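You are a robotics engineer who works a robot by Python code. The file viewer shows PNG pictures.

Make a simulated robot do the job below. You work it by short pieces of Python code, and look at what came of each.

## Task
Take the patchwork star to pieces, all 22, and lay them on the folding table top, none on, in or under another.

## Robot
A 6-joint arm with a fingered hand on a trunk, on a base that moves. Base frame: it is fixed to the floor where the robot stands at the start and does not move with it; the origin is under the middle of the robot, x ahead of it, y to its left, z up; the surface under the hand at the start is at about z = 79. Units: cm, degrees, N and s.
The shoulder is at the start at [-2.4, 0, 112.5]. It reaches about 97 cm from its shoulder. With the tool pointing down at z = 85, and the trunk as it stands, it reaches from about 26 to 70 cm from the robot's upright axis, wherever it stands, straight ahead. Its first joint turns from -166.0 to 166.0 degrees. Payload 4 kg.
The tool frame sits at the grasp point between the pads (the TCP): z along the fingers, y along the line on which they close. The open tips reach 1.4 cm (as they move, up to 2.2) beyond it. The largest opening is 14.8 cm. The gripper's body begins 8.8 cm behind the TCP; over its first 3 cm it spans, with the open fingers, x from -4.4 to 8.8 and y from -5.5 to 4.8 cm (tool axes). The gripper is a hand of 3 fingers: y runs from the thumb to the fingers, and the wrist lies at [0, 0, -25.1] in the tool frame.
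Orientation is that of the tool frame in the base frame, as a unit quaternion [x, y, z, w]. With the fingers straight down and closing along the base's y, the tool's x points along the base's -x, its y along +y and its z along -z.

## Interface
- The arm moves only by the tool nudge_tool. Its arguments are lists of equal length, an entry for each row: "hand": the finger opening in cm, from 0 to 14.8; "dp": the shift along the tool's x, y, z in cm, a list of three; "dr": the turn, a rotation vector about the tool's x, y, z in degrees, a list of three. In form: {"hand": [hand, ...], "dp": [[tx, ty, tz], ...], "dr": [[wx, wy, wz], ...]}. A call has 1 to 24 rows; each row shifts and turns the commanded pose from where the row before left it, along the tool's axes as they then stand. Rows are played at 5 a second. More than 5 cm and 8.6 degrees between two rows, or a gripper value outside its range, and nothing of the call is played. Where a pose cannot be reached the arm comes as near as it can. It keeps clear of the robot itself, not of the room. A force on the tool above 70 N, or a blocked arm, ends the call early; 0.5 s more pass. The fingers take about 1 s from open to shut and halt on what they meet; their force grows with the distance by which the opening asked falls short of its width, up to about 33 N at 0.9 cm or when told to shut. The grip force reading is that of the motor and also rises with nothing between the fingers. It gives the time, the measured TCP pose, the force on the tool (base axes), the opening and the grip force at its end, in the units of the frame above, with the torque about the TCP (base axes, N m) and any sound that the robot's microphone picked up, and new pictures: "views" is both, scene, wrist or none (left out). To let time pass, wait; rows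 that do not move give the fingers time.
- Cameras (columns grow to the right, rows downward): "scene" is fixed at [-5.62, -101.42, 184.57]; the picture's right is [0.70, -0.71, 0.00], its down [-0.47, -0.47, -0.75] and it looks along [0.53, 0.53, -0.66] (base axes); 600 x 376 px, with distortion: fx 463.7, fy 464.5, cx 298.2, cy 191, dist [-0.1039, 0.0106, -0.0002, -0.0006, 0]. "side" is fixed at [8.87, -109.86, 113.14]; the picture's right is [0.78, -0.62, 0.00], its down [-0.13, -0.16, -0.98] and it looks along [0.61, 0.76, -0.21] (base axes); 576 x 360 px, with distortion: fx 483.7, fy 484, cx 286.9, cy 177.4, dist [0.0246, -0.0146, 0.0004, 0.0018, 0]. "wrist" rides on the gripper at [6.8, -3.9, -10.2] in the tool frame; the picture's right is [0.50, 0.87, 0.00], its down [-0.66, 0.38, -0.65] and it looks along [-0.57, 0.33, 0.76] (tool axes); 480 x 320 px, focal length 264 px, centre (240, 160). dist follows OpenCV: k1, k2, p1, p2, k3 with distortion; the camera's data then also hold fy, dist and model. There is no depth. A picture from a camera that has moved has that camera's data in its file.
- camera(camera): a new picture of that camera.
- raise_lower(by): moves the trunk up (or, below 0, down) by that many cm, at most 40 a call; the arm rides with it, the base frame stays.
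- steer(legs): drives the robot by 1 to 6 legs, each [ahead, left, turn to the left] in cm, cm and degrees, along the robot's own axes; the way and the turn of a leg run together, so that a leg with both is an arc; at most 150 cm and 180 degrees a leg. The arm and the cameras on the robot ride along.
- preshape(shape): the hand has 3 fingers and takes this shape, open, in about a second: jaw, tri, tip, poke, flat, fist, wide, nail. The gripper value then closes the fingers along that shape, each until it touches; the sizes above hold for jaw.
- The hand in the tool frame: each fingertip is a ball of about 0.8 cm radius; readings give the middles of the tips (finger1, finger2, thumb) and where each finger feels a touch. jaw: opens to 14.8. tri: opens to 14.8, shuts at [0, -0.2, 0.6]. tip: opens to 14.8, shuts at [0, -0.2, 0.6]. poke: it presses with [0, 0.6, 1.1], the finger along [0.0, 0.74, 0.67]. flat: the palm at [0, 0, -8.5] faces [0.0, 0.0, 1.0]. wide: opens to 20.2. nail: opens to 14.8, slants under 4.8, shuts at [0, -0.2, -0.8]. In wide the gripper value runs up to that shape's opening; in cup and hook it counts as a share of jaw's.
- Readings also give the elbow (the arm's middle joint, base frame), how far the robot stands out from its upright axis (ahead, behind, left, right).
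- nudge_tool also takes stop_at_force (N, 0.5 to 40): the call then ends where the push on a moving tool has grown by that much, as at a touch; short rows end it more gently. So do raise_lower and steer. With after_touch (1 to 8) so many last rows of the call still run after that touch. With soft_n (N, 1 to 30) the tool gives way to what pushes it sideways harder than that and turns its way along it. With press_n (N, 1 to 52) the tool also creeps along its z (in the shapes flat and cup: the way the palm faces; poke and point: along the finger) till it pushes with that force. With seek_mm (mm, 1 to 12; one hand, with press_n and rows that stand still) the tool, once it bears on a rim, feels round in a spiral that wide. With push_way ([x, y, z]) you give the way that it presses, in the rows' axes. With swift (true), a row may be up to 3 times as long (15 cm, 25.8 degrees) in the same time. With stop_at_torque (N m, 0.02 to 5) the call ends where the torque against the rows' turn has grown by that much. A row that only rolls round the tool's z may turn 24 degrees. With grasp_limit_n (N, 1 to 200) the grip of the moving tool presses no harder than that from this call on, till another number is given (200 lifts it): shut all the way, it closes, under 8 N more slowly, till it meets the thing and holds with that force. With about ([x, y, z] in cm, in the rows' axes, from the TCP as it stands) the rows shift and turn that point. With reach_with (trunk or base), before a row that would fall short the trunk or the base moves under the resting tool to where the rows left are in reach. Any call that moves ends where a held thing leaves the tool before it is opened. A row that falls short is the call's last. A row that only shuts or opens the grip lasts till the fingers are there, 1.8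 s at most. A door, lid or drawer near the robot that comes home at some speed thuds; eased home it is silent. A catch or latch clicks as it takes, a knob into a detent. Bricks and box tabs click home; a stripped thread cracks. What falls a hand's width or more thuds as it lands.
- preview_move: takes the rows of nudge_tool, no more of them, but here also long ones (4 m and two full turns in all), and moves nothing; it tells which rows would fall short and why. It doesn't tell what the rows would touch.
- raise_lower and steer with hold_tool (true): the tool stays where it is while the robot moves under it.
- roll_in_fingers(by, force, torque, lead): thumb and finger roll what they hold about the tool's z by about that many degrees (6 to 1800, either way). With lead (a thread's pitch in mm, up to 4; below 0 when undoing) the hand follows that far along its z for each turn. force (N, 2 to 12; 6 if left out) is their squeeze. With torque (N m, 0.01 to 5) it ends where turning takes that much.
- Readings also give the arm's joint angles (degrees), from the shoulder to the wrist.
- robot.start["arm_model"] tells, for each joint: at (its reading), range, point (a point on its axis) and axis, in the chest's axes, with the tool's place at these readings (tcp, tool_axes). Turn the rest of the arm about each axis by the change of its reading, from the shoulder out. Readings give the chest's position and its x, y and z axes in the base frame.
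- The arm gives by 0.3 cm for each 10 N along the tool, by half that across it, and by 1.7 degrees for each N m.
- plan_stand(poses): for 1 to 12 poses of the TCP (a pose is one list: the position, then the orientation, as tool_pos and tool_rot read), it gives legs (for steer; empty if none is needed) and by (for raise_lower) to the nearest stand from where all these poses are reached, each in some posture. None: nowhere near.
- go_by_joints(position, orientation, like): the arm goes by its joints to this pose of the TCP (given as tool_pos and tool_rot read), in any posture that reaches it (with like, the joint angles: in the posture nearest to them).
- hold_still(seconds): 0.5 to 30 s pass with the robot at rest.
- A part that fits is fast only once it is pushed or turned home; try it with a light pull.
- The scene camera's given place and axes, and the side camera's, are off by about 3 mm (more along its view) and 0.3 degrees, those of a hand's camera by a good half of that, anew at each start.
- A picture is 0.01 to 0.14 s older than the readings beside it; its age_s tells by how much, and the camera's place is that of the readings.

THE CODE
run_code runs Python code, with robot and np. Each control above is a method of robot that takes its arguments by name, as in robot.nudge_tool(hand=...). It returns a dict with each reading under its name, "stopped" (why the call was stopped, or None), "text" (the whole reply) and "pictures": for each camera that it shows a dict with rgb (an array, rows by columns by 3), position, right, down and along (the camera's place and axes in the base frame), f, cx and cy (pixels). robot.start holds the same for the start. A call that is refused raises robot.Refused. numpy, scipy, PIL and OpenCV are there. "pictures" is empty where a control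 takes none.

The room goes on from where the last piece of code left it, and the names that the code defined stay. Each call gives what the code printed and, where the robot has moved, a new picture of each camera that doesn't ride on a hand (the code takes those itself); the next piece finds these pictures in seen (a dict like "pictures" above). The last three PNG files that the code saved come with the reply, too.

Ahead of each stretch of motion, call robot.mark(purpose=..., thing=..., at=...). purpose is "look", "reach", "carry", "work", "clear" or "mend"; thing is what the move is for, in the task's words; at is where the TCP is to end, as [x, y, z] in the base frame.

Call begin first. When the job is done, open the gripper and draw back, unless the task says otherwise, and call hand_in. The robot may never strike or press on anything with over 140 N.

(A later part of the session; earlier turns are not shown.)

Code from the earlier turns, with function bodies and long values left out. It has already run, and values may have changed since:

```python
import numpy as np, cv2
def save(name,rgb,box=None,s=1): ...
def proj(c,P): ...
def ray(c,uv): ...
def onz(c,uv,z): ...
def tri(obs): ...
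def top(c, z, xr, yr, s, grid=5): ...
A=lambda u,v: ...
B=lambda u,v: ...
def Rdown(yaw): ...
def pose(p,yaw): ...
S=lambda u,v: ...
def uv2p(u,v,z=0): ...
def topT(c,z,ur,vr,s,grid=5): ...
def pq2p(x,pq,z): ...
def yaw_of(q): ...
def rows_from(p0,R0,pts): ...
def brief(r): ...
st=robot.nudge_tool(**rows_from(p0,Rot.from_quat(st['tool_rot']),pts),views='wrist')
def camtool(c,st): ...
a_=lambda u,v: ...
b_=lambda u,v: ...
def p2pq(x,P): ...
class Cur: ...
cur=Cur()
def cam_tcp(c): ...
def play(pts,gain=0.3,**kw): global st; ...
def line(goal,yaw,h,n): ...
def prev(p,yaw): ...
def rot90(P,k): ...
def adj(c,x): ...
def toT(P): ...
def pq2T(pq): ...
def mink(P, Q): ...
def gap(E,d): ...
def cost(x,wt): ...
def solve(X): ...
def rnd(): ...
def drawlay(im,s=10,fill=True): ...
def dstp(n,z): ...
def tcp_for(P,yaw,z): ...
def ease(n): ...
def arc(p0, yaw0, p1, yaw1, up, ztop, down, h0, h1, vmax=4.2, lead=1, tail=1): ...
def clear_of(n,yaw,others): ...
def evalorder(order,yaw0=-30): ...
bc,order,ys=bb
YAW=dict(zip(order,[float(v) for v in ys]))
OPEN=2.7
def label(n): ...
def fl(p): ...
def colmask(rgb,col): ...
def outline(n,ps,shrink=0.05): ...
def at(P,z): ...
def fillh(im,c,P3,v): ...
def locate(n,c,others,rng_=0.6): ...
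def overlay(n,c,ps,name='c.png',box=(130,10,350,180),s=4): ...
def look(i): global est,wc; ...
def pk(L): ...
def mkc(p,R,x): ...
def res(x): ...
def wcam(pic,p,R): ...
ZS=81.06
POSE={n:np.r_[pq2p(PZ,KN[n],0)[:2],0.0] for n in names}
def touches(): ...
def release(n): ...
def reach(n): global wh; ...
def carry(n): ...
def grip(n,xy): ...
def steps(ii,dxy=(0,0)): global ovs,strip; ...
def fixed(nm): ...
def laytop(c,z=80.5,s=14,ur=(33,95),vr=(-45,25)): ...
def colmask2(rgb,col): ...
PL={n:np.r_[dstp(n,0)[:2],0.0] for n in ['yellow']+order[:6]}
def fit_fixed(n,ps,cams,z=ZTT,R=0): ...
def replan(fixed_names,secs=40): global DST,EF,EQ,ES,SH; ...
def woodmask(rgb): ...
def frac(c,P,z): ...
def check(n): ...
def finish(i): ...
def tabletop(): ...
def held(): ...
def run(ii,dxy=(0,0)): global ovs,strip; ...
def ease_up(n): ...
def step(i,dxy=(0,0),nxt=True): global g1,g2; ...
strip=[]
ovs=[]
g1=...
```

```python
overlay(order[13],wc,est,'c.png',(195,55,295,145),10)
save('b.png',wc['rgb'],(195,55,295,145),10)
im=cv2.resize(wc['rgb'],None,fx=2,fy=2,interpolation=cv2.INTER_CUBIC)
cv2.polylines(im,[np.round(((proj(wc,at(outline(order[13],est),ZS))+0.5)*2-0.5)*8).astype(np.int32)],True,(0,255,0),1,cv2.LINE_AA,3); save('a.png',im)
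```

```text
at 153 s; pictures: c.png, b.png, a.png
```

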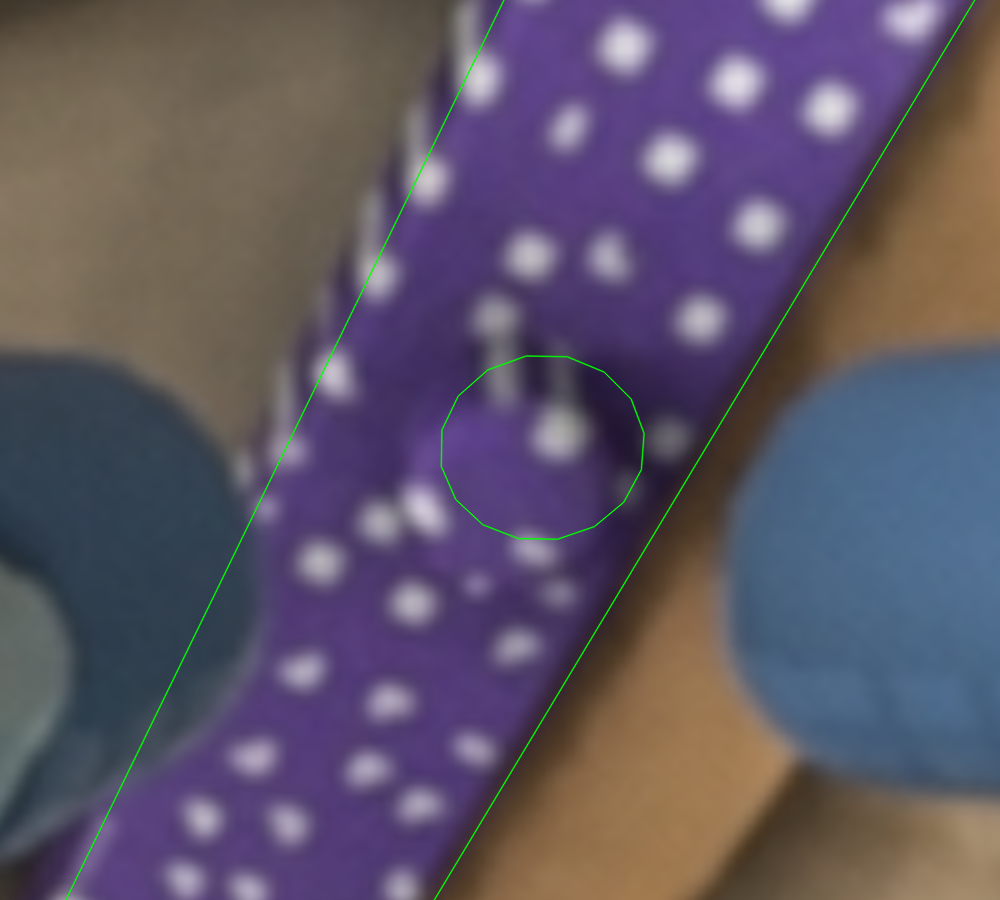

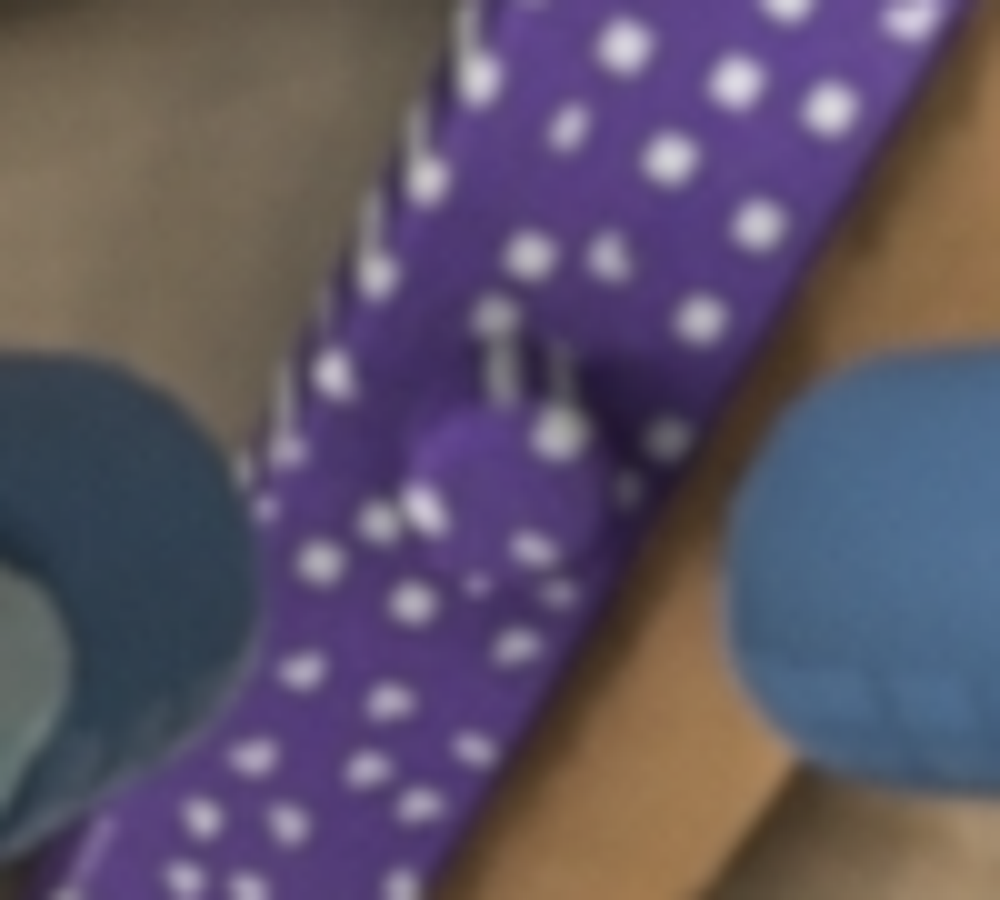

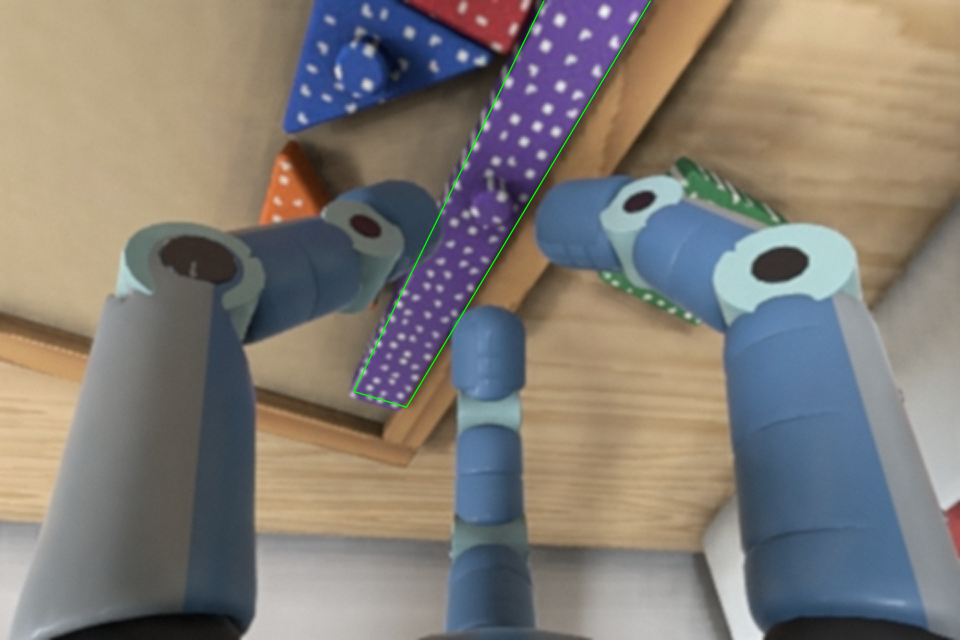

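```python
k=onz(wc,np.array([195+505.5/10-0.5,55+492.5/10-0.5]),ZS+1.0); print(k[:2]-POSE[order[13]][:2]); est[:2]=k[:2]
run([13,14,15])
```

```text
[0.08756134 0.26608177]
t 155.8 pos [73.67, -12.18, 82.48] yaw -40.0 q [0.342, 0.94, 0.002, 0.001] F [0.7, 0.2, 4.5] T [0.03, -0.06, 0.01] w 0.9 gf 8.2 stop None
   dev [0.04 0.06 0.19] [-0.09 -0.07  0.12] tips [[0.83, 0.54, 0.53], [-1.2, 0.65, 0.62], [0.0, -1.18, 0.64]]
   touch [[0.28, 0.18, 0.57], [-0.85, 0.32, 0.9], [-0.08, -0.64, 0.62]]
   spot of purple left wood 1.00 max wood on laid pieces 0.06 {}
t 160.4 pos [45.29, -28.2, 81.78] yaw -40.0 q [0.342, 0.94, 0.001, 0.0] F [-0.5, 0.6, 4.3] T [-0.02, -0.03, -0.01] w 0.9 gf 8.2 stop None
   dev [ 0.07 -0.02 -0.05] [-0.06  0.   -0.06] tips [[0.84, 0.62, 0.55], [-1.2, 0.65, 0.62], [0.01, -1.07, 0.58]]
   touch [[0.27, 0.3, 0.62], [-0.82, 0.43, 0.8], [-0.1, -0.65, 0.62]] []
t 161.9 pos [45.13, -28.17, 82.22] yaw -40.0 q [0.342, 0.94, 0.001, 0.0] F [-0.3, -0.3, -0.5] T [-0.02, 0.04, 0.0] w 2.81 gf 0.0 stop None
   dev [-0.09  0.02 -0.05] None tips [[2.01, 1.08, 0.6], [-2.03, 1.11, 0.58], [-0.01, -2.29, 0.64]]
t 163.9 pos [57.7, -23.85, 85.86] yaw -40.0 q [0.342, 0.94, 0.0, -0.001] F [0.1, -0.1, -0.5] T [0.01, -0.02, 0.01] w 2.71 gf 0.0 stop None
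   dev [ 0.07 -0.01  0.06] [-0.11 -0.09  0.06] tips [[1.76, 1.15, 0.58], [-1.89, 1.11, 0.64], [-0.01, -2.29, 0.64]]
green near shift [-0.01  0.08  0.72]
   spot of green near wood 1.00 max wood on laid pieces 0.15 {}
t 166.1 pos [57.66, -23.75, 82.46] yaw -39.9 q [0.341, 0.94, 0.001, 0.001] F [-1.7, 1.0, 6.7] T [0.01, 0.06, 0.0] w 1.19 gf 1.7 stop None
   dev [0.04 0.01 0.17] [-0.01  0.04  0.1 ] tips [[0.86, 0.47, 0.58], [-1.23, 0.66, 0.63], [-0.06, -1.5, 0.53]]
   touch [[0.68, 0.44, 1.4], [-0.9, 0.53, 1.17], [0.0, -1.33, 1.11]]
t 166.7 pos [57.63, -23.75, 82.43] yaw -39.9 q [0.341, 0.94, 0.001, 0.0] F [-0.5, -0.2, 2.8] T [-0.06, 0.03, 0.0] w 1.1 gf 8.1 stop None
   dev [ 0.01  0.   -0.01] [-0.05  0.03 -0.09] tips [[0.89, 0.5, 0.58], [-1.02, 0.67, 0.47], [0.06, -1.36, 0.51]]
   touch [[0.32, 0.26, 0.59], [-0.67, 0.33, 0.57], [-0.03, -1.04, 0.89]]
   spot of green near wood 1.00 max wood on laid pieces 0.07 {}
t 171.2 pos [32.5, -43.5, 82.01] yaw -39.9 q [0.341, 0.94, -0.003, 0.0] F [-0.1, 0.3, 0.7] T [-0.02, 0.02, 0.0] w 1.14 gf 8.3 stop None
   dev [0.05 0.21 0.18] [0.06 0.13 0.09] tips [[0.78, 0.37, 0.42], [-1.01, 0.53, 0.41], [-0.05, -1.5, 0.63]]
   touch [[0.36, 0.01, 0.59], [-0.74, 0.23, 0.56], [-0.05, -0.92, 0.63]] []
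t 172.1 pos [32.53, -43.62, 82.34] yaw -39.9 q [0.341, 0.94, -0.003, 0.0] F [0.4, 0.4, 0.1] T [0.01, -0.01, -0.01] w 2.75 gf 0.0 stop None
   dev [0.07 0.07 0.04] None tips [[1.72, 0.87, 0.47], [-1.68, 1.01, 0.51], [-0.06, -2.2, 0.58]]
t 175.6 pos [63.28, -28.94, 85.74] yaw -39.9 q [0.341, 0.94, 0.0, 0.0] F [0.5, 0.7, 0.5] T [-0.01, 0.02, 0.0] w 2.7 gf 0.2 stop None
   dev [ 0.15 -0.07 -0.06] [ 0.07  0.   -0.15] tips [[1.8, 1.13, 0.58], [-1.85, 1.1, 0.56], [-0.01, -2.13, 0.63]]
white right shift [-0.27 -0.12  1.44]
   spot of white right wood 1.00 max wood on laid pieces 0.06 {}
t 178.1 pos [63.0, -28.99, 82.4] yaw -39.9 q [0.341, 0.94, 0.0, 0.001] F [0.9, 1.2, 3.7] T [-0.02, -0.06, 0.0] w 1.02 gf 7.8 stop None
   dev [0.14 0.   0.11] [-0.06  0.05  0.07] tips [[0.72, 0.42, 0.5], [-1.26, 0.86, 0.56], [0.04, -1.19, 0.49]]
   touch [[0.25, 0.13, 0.6], [-0.89, 0.51, 0.9], [-0.21, -0.73, 0.75]]
   spot of white right wood 1.00 max wood on laid pieces 0.06 {}
t 182.2 pos [39.91, -41.2, 81.98] yaw -39.9 q [0.341, 0.94, 0.0, 0.0] F [0.1, -0.1, 0.0] T [-0.01, -0.02, -0.01] w 0.9 gf 6.1 stop None
   dev [-0.01  0.16  0.15] [ 0.1   0.05 -0.02] tips [[0.72, 0.42, 0.5], [-1.26, 0.86, 0.56], [-0.08, -1.19, 0.68]]
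   touch [[0.16, 0.18, 0.61], [-0.93, 0.38, 0.68], [-0.2, -0.7, 0.56]] []
t 183.7 pos [40.07, -41.27, 82.38] yaw -40.3 q [0.345, 0.939, 0.0, 0.0] F [-0.3, -0.3, 0.5] T [0.01, -0.01, 0.0] w 2.81 gf 0.1 stop None
   dev [0.15 0.08 0.09] None tips [[1.95, 1.08, 0.61], [-1.96, 1.12, 0.55], [-0.05, -2.14, 0.61]]
t 187.5 pos [66.41, -11.89, 85.75] yaw -40.3 q [0.345, 0.939, 0.0, 0.0] F [0.4, -0.9, -0.6] T [-0.02, -0.02, 0.02] w 2.77 gf 0.1 stop None
   dev [ 0.05 -0.03 -0.05] [-0.02 -0.03  0.  ] tips [[1.95, 1.08, 0.61], [-1.96, 1.12, 0.55], [-0.05, -2.14, 0.61]]
red near shift [0.2  0.14 0.36]
   spot of red near wood 1.00 max wood on laid pieces 0.06 {}
at 187 s; pictures: scene, side, b.png, c.png, a.png
```

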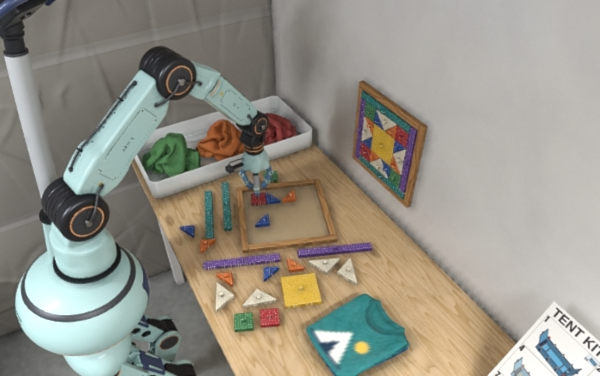

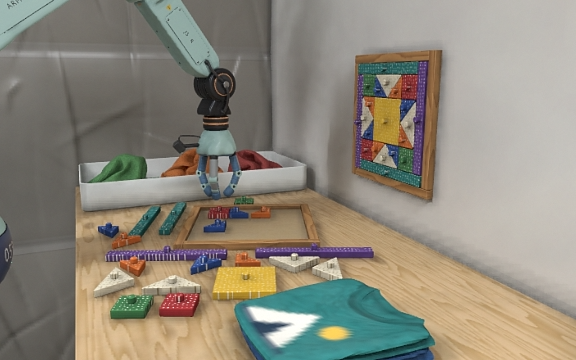

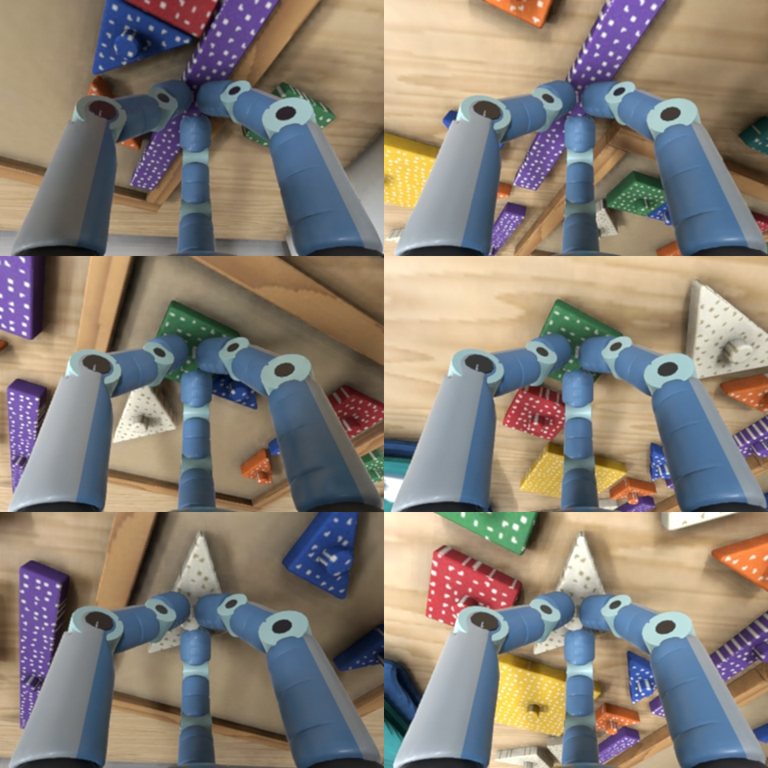

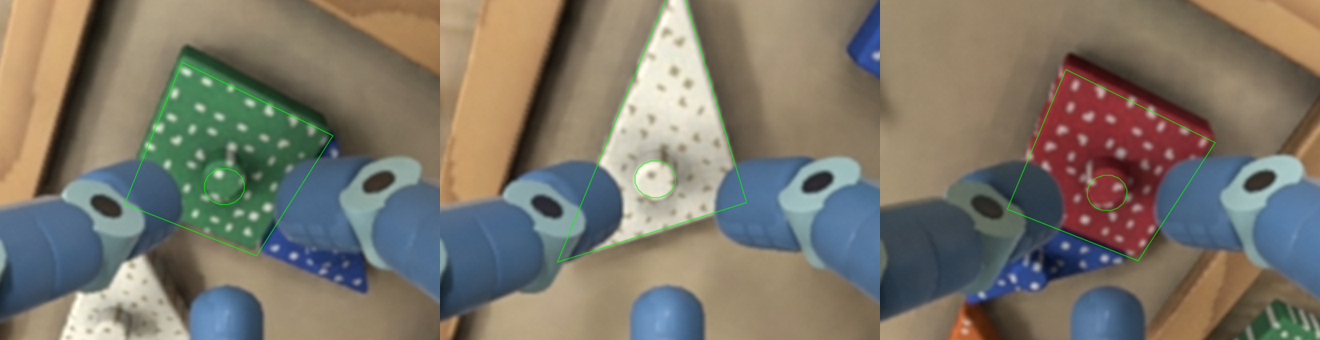

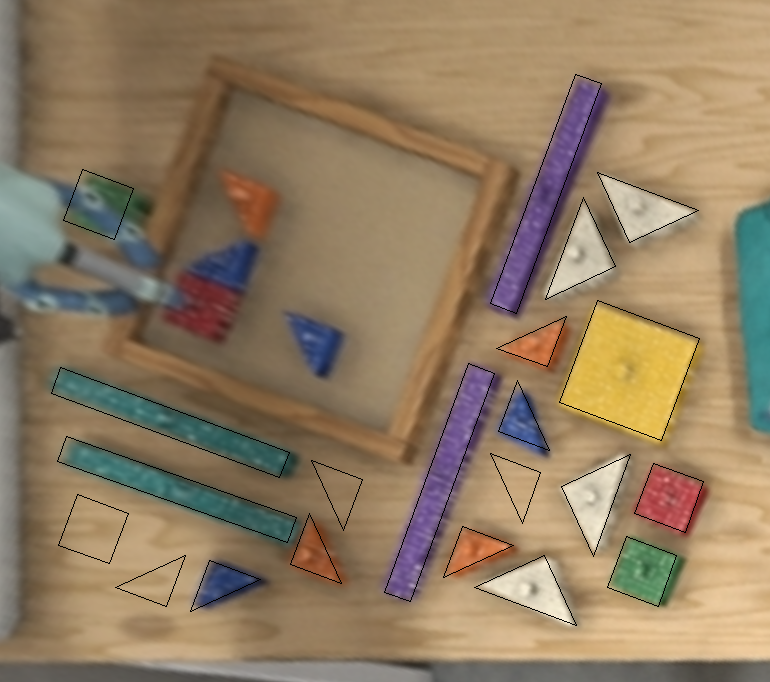

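```python
ZG=82.32
run([16,17])
```

```text
t 189.7 pos [66.73, -11.72, 82.53] yaw -40.3 q [0.345, 0.939, 0.0, 0.001] F [0.8, 1.5, 5.1] T [0.03, -0.04, 0.0] w 0.94 gf 6.5 stop None
   dev [ 0.17 -0.    0.21] [-0.02  0.03  0.06] tips [[1.05, 0.51, 0.73], [-1.21, 0.6, 0.74], [-0.12, -1.58, 0.62]]
   touch [[0.72, 0.45, 1.33], [-0.81, 0.52, 1.18], [-0.07, -0.8, 0.76]]
   spot of red near wood 1.00 max wood on laid pieces 0.06 {}
t 193.4 pos [49.66, 3.3, 81.95] yaw -40.0 q [0.342, 0.94, 0.0, -0.001] F [0.6, 0.2, 2.7] T [-0.03, 0.02, -0.01] w 0.88 gf 8.4 stop None
   dev [-0.04  0.06  0.12] [-0.    0.05  0.04] tips [[0.82, 0.59, 0.6], [-0.98, 0.55, 0.64], [0.01, -1.23, 0.57]]
   touch [[0.38, 0.28, 0.6], [-0.58, 0.35, 0.6], [-0.11, -0.81, 0.73]] []
t 194.9 pos [49.72, 3.23, 82.31] yaw -39.9 q [0.341, 0.94, 0.0, -0.001] F [0.0, 0.3, -0.3] T [-0.02, -0.04, -0.02] w 2.93 gf 0.0 stop None
   dev [ 0.02 -0.02  0.02] None tips [[1.93, 1.05, 0.64], [-2.04, 1.09, 0.61], [0.01, -2.14, 0.63]]
t 198.3 pos [74.6, -18.83, 85.77] yaw -39.9 q [0.341, 0.94, 0.0, -0.002] F [-0.3, -0.3, -0.6] T [0.01, -0.02, 0.0] w 2.75 gf 0.1 stop None
   dev [ 0.07  0.01 -0.03] [-0.01  0.02 -0.05] tips [[1.93, 1.05, 0.64], [-1.86, 1.1, 0.66], [0.01, -2.14, 0.63]]
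orange left shift [-0.03  0.24  0.  ]
   spot of orange left wood 1.00 max wood on laid pieces 0.06 {}
t 200.8 pos [74.53, -18.67, 82.47] yaw -39.9 q [0.341, 0.94, 0.0, 0.0] F [0.5, -0.2, 4.6] T [-0.01, 0.0, -0.01] w 1.15 gf 8.0 stop None
   dev [ 0.03 -0.07  0.15] [ 0.1  -0.01  0.15] tips [[0.89, 0.47, 0.62], [-1.03, 0.61, 0.5], [0.01, -1.38, 0.52]]
   touch [[0.45, 0.17, 0.82], [-0.63, 0.29, 0.88], [-0.02, -1.1, 0.85]]
   spot of orange left wood 1.00 max wood on laid pieces 0.06 {}
t 204.9 pos [47.11, -19.2, 81.83] yaw -39.9 q [0.341, 0.94, 0.0, -0.001] F [0.4, 0.8, 3.4] T [0.01, 0.02, 0.02] w 1.2 gf 6.9 stop None
   dev [0.06 0.04 0.  ] [-0.07  0.08 -0.15] tips [[0.89, 0.47, 0.62], [-1.05, 0.57, 0.55], [0.01, -1.38, 0.52]]
   touch [[0.43, 0.19, 0.62], [-0.52, 0.34, 0.67], [-0.01, -0.86, 0.63]] []
t 206.4 pos [47.02, -19.11, 82.17] yaw -39.9 q [0.341, 0.94, 0.0, -0.002] F [-1.2, 0.1, 0.1] T [0.01, 0.01, 0.0] w 2.74 gf 0.0 stop None
   dev [-0.03  0.12 -0.1 ] None tips [[1.76, 1.03, 0.66], [-2.04, 1.1, 0.59], [-0.02, -2.11, 0.57]]
t 208.9 pos [69.19, -14.99, 85.71] yaw -39.9 q [0.341, 0.94, 0.0, -0.002] F [-0.4, 0.2, -0.1] T [-0.02, -0.01, -0.02] w 2.56 gf 0.1 stop None
   dev [-0.01 -0.04 -0.09] [-0.09 -0.02 -0.08] tips [[1.76, 1.03, 0.66], [-1.91, 1.17, 0.62], [-0.02, -2.11, 0.57]]
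blue left shift [ 0.24  0.06 -1.44]
   spot of blue left wood 0.99 max wood on laid pieces 0.06 {}
at 209 s; pictures: scene, side, b.png, c.png, a.png
```

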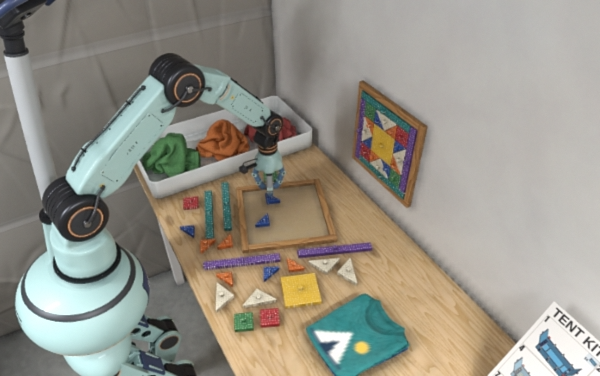

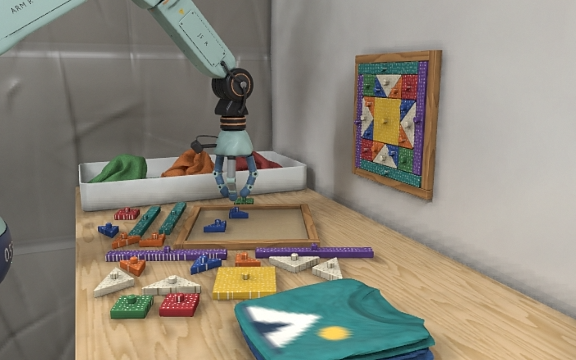

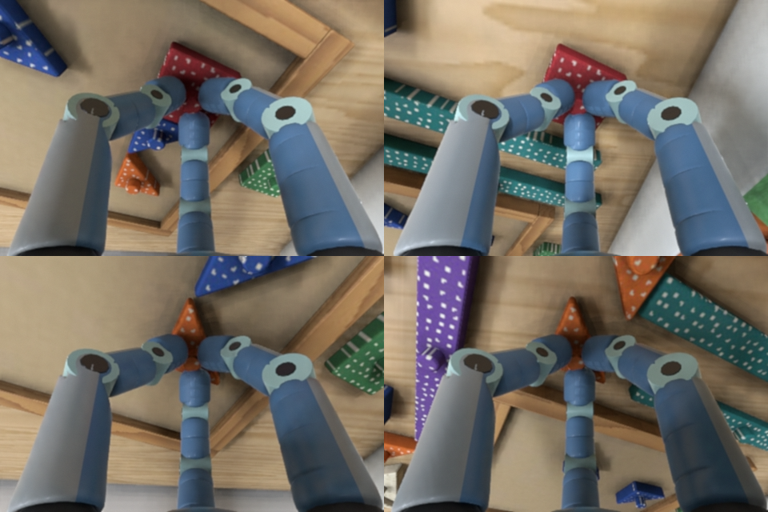

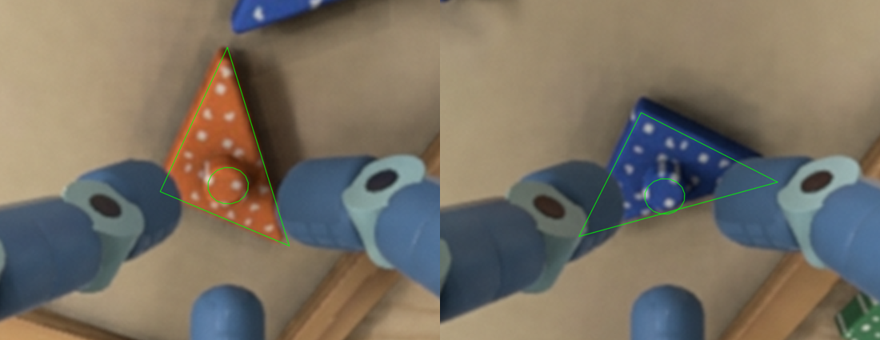

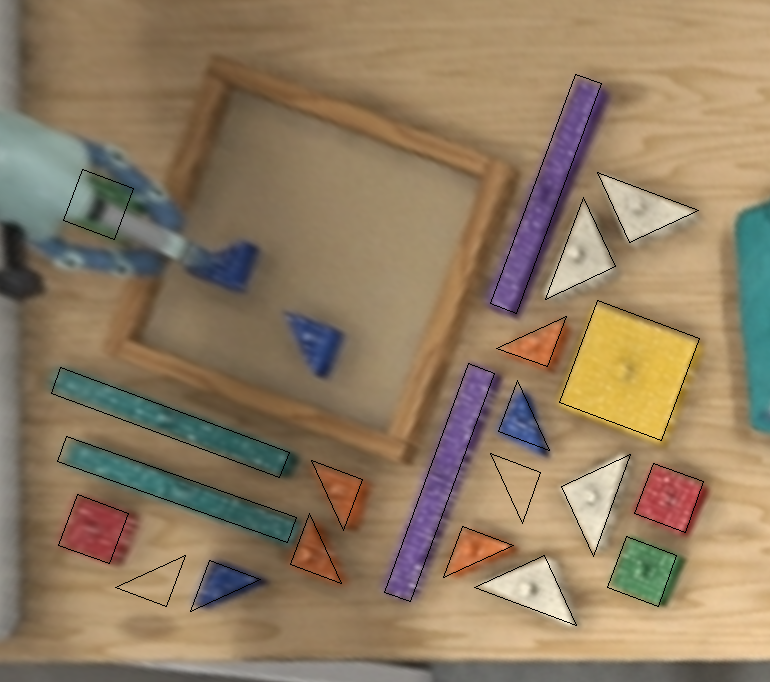

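```python
gapimg=strip[-1][:,480:].copy()
ZG=82.29
run([18,19])
```

```text
t 211.1 pos [69.36, -14.95, 82.52] yaw -39.9 q [0.341, 0.94, 0.0, -0.001] F [-0.8, 0.1, 7.2] T [-0.09, 0.08, 0.02] w 0.88 gf 5.2 stop None
   dev [-0.08 -0.06  0.23] [-0.05 -0.1   0.12] tips [[0.86, 0.59, 0.52], [-1.2, 0.75, 0.61], [0.06, -1.34, 0.62]]
   touch [[0.36, 0.26, 0.68], [-1.27, 0.33, 1.36], [0.39, -1.33, 1.5]]
   spot of blue left wood 0.99 max wood on laid pieces 0.06 {}
t 215.6 pos [43.62, -0.73, 81.95] yaw -40.0 q [0.342, 0.94, 0.002, -0.001] F [-0.9, 0.3, 5.4] T [0.02, -0.02, -0.04] w 0.59 gf 7.2 stop None
   dev [0.17 0.17 0.12] [0.14 0.12 0.04] tips [[1.04, 0.56, 0.62], [-1.1, 0.68, 0.63], [0.05, -1.24, 0.6]]
   touch [[0.53, 0.25, 0.63], [-0.83, 0.4, 1.02], [-0.11, -0.8, 0.93]] []
CARRY NOT OK
halt after 18
at 216 s; pictures: scene, side, b.png, a.png
```

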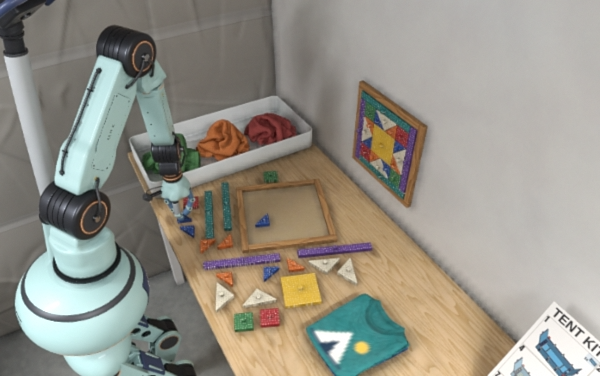

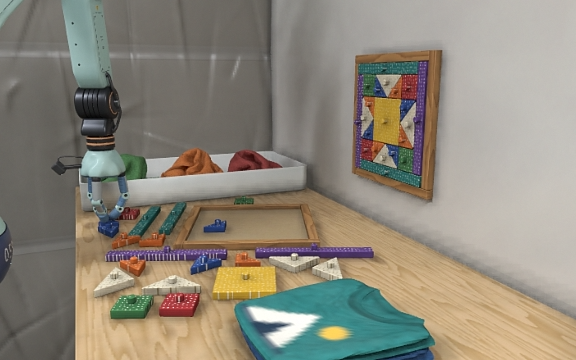

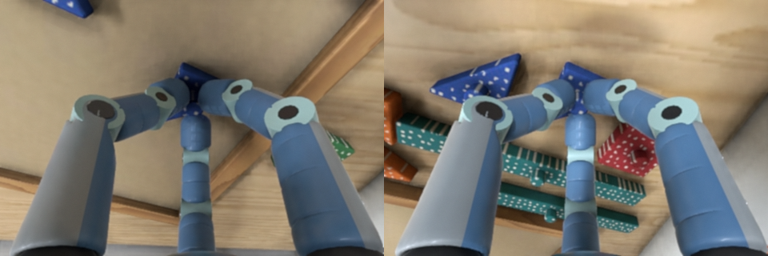

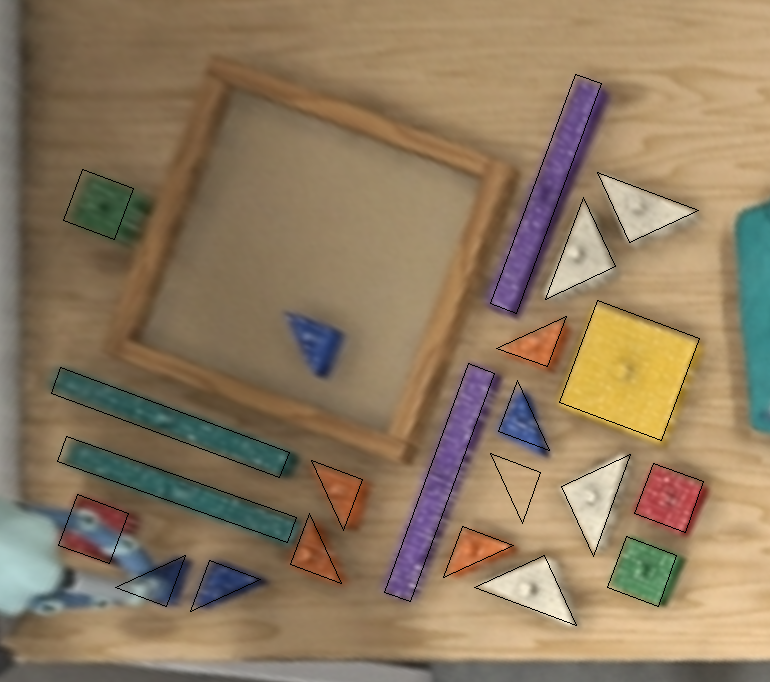

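```python
def held():
    t=touches()
    return 0.4<st['grip_width']<2.1 and st['grasp_force']>4.5 and t is not None and all(k is not None for k in t) and not st['stopped']
n=order[18]; release(n); PL[n]=np.r_[dstp(n,0)[:2],0.0]
reach(order[19]); look(19); ZG=82.32; strip=[]; ovs=[]
if check(order[19]) and np.linalg.norm((est-POSE[order[19]])[:2])<0.45 and step(19):
    g=uv2p(52,-16,100)
    robot.mark(purpose='clear',thing=label(order[19]),at=fl(g))
    p0=cur.p.copy(); s=ease(8)
    pts=[(np.r_[(p0+(g-p0)*max(0,(a_-0.15)/0.85))[:2],p0[2]+(g[2]-p0[2])*a_],cur.yaw,OPEN+(14.8-OPEN)*max(0,(a_-0.3)/0.7)) for a_ in s]
    play(pts,views='wrist'); save('b.png',robot.camera(camera='wrist')['pictures']['wrist']['rgb'],None,2.5)
tabletop()
```

```text
t 217.0 pos [43.51, -0.86, 82.24] yaw -40.2 q [0.344, 0.939, -0.001, 0.001] F [0.2, 0.6, 0.4] T [-0.01, -0.02, 0.03] w 2.8 gf 0.0 stop None
   dev [ 0.04  0.02 -0.05] None tips [[1.77, 1.04, 0.67], [-1.93, 1.1, 0.54], [-0.06, -2.21, 0.58]]
t 219.7 pos [60.57, -21.02, 85.86] yaw -40.2 q [0.344, 0.939, 0.0, 0.001] F [0.9, 0.7, -1.0] T [0.02, -0.03, -0.03] w 2.79 gf 0.0 stop None
   dev [-0.15 -0.02  0.06] [-0.03 -0.11 -0.01] tips [[1.77, 1.04, 0.67], [-1.86, 1.09, 0.62], [-0.06, -2.21, 0.58]]
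blue near shift [-0.06  0.24  2.52]
   spot of blue near wood 1.00 max wood on laid pieces 0.18 {}
t 222.0 pos [60.73, -20.68, 82.59] yaw -40.2 q [0.344, 0.939, 0.0, 0.003] F [3.0, 0.4, 4.3] T [-0.07, -0.13, 0.02] w 1.14 gf 7.7 stop None
   dev [0.07 0.08 0.27] [0.02 0.09 0.16] tips [[0.84, 0.49, 0.79], [-0.99, 0.63, 0.59], [-0.04, -1.77, 0.59]]
   touch [[0.28, -0.07, 0.67], [-0.84, 0.48, 1.32], [-0.17, -1.01, 0.73]]
   spot of blue near wood 1.00 max wood on laid pieces 0.22 {}
t 225.7 pos [43.31, -35.05, 81.86] yaw -40.1 q [0.343, 0.939, -0.004, 0.0] F [0.2, 0.4, 1.7] T [-0.03, -0.02, -0.02] w 1.23 gf 8.4 stop None
   dev [ 0.08 -0.05  0.03] [ 0.01 -0.01  0.09] tips [[0.72, 0.41, 0.49], [-0.94, 0.54, 0.67], [0.01, -1.58, 0.55]]
   touch [[0.35, -0.05, 0.79], [-0.55, 0.14, 0.72], [-0.06, -1.13, 0.58]] []
t 226.6 pos [43.26, -34.95, 82.22] yaw -40.2 q [0.344, 0.939, 0.002, 0.001] F [0.7, 0.2, 0.4] T [0.01, -0.01, -0.02] w 2.96 gf 0.0 stop None
   dev [ 0.02  0.06 -0.07] None tips [[1.72, 0.97, 0.64], [-1.82, 1.04, 0.61], [-0.05, -2.39, 0.51]]
t 228.7 pos [45.78, -29.5, 100.08] yaw -40.1 q [0.343, 0.939, 0.0, 0.001] F [0.6, -0.3, 0.0] T [0.01, 0.0, -0.03] w 13.9 gf 0.0 stop None
   dev [0.08 0.02 0.08] [ 0.05  0.12 -0.08] tips [[7.04, 3.95, 0.58], [-7.04, 4.07, 0.65], [0.06, -8.09, 0.59]]
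at 229 s; pictures: scene, side, c.png, b.png, a.png
```

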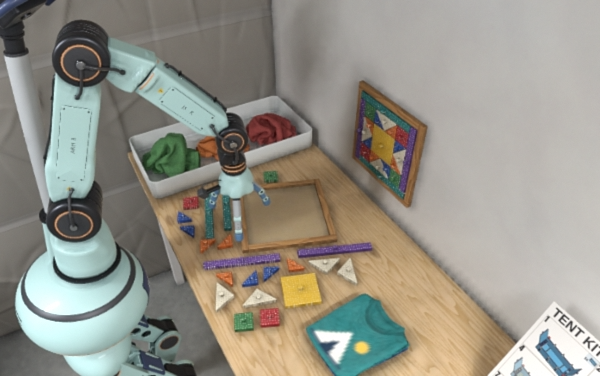

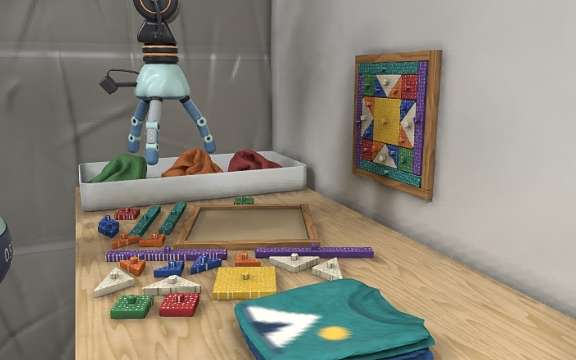

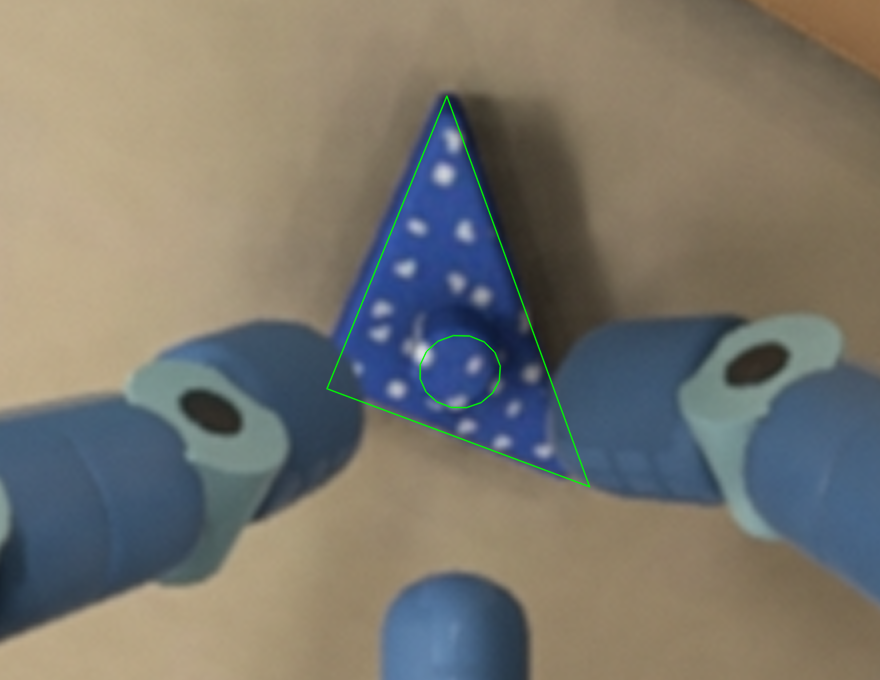

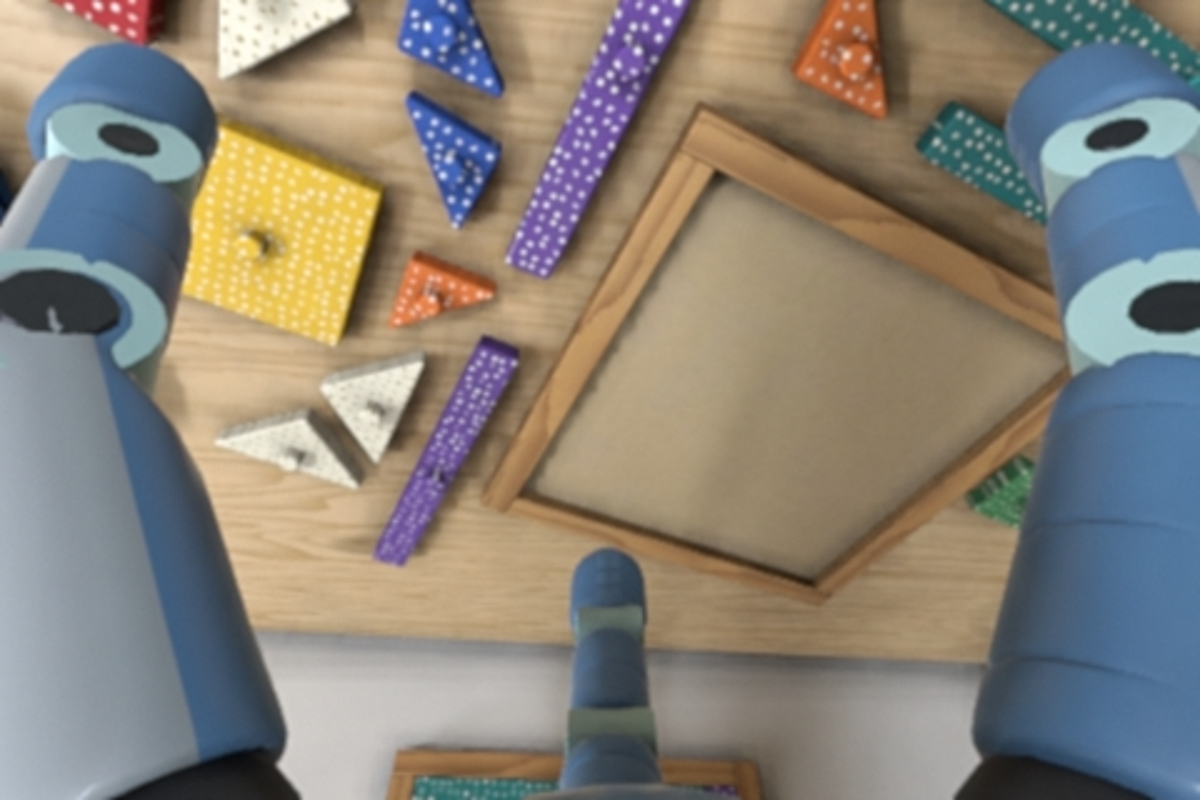

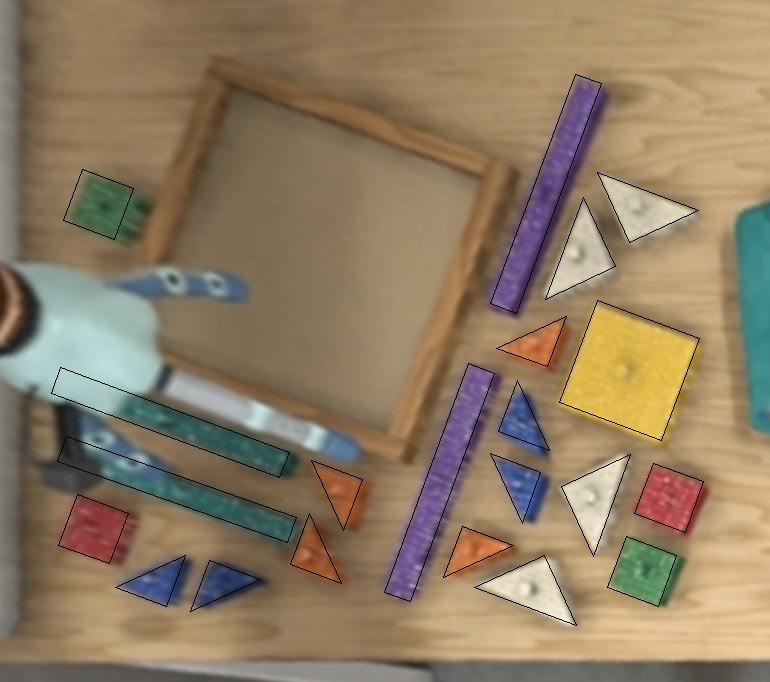

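```python
c=robot.camera(camera='scene')['pictures']['scene']; save('a.png',c['rgb'],(165,160,385,345),6)
d=robot.camera(camera='side')['pictures']['side']; save('b.png',d['rgb'],(80,180,390,330),4.5)
save('c.png',gapimg,(260,0,480,120),5)
print(len(PL))
```

```text
21
at 229 s; pictures: a.png, b.png, c.png
```

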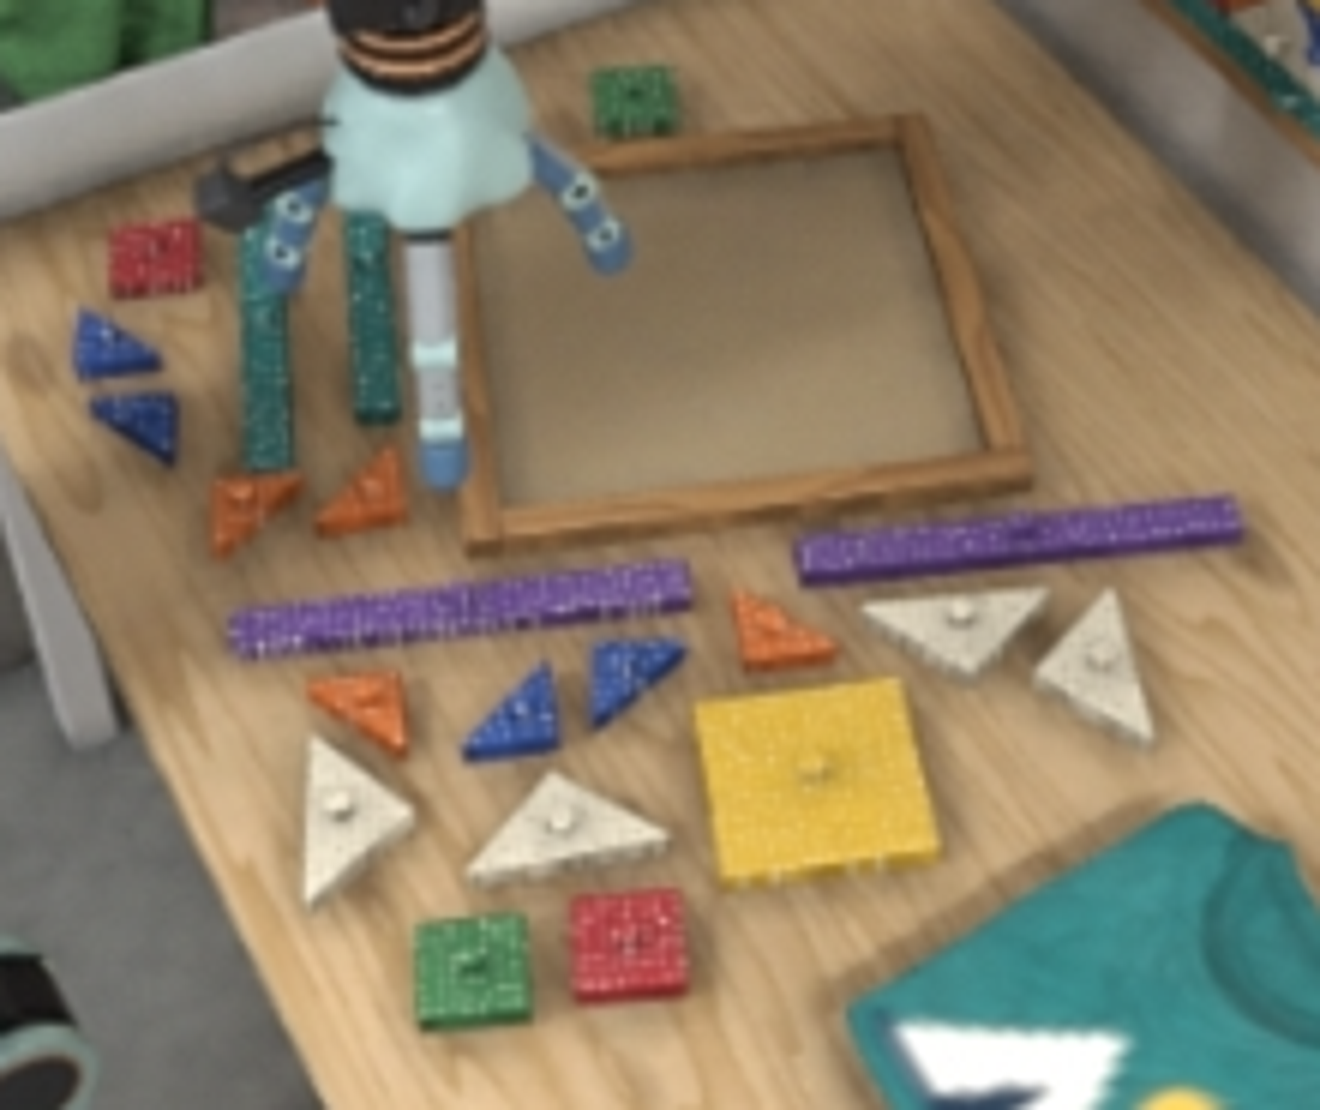

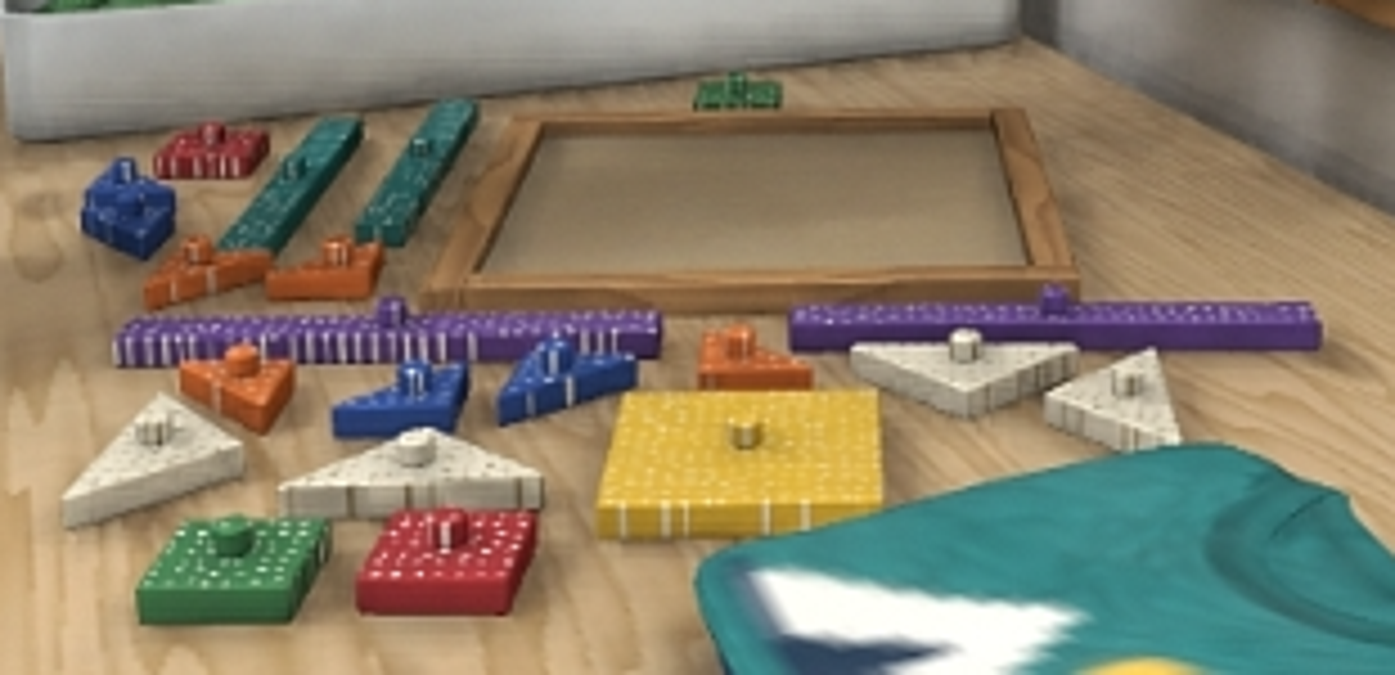

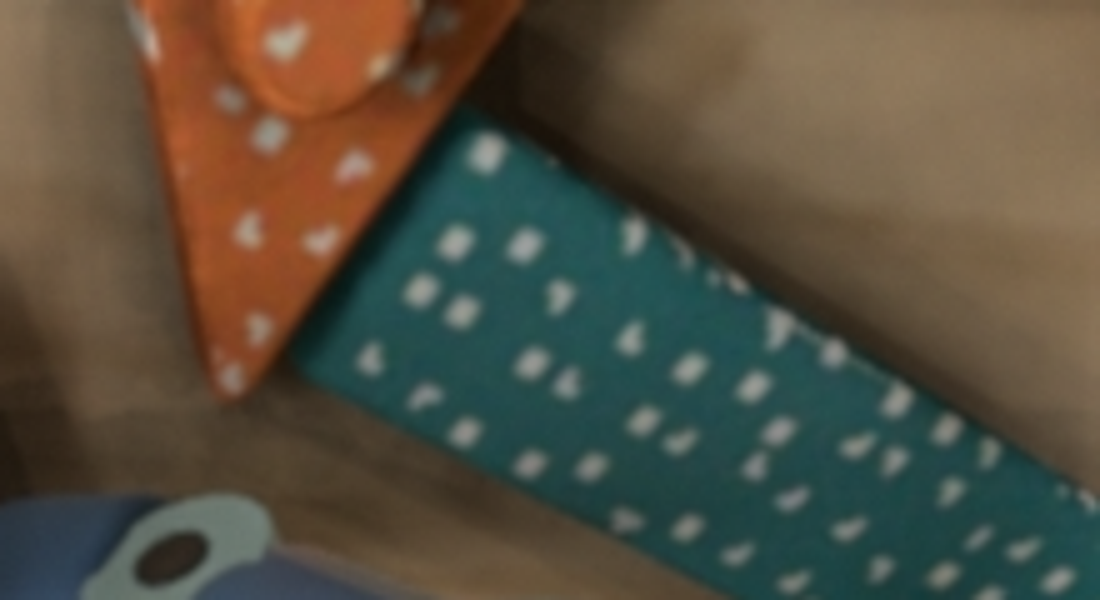

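Request:
hand_in()

```text
Handed in.
```

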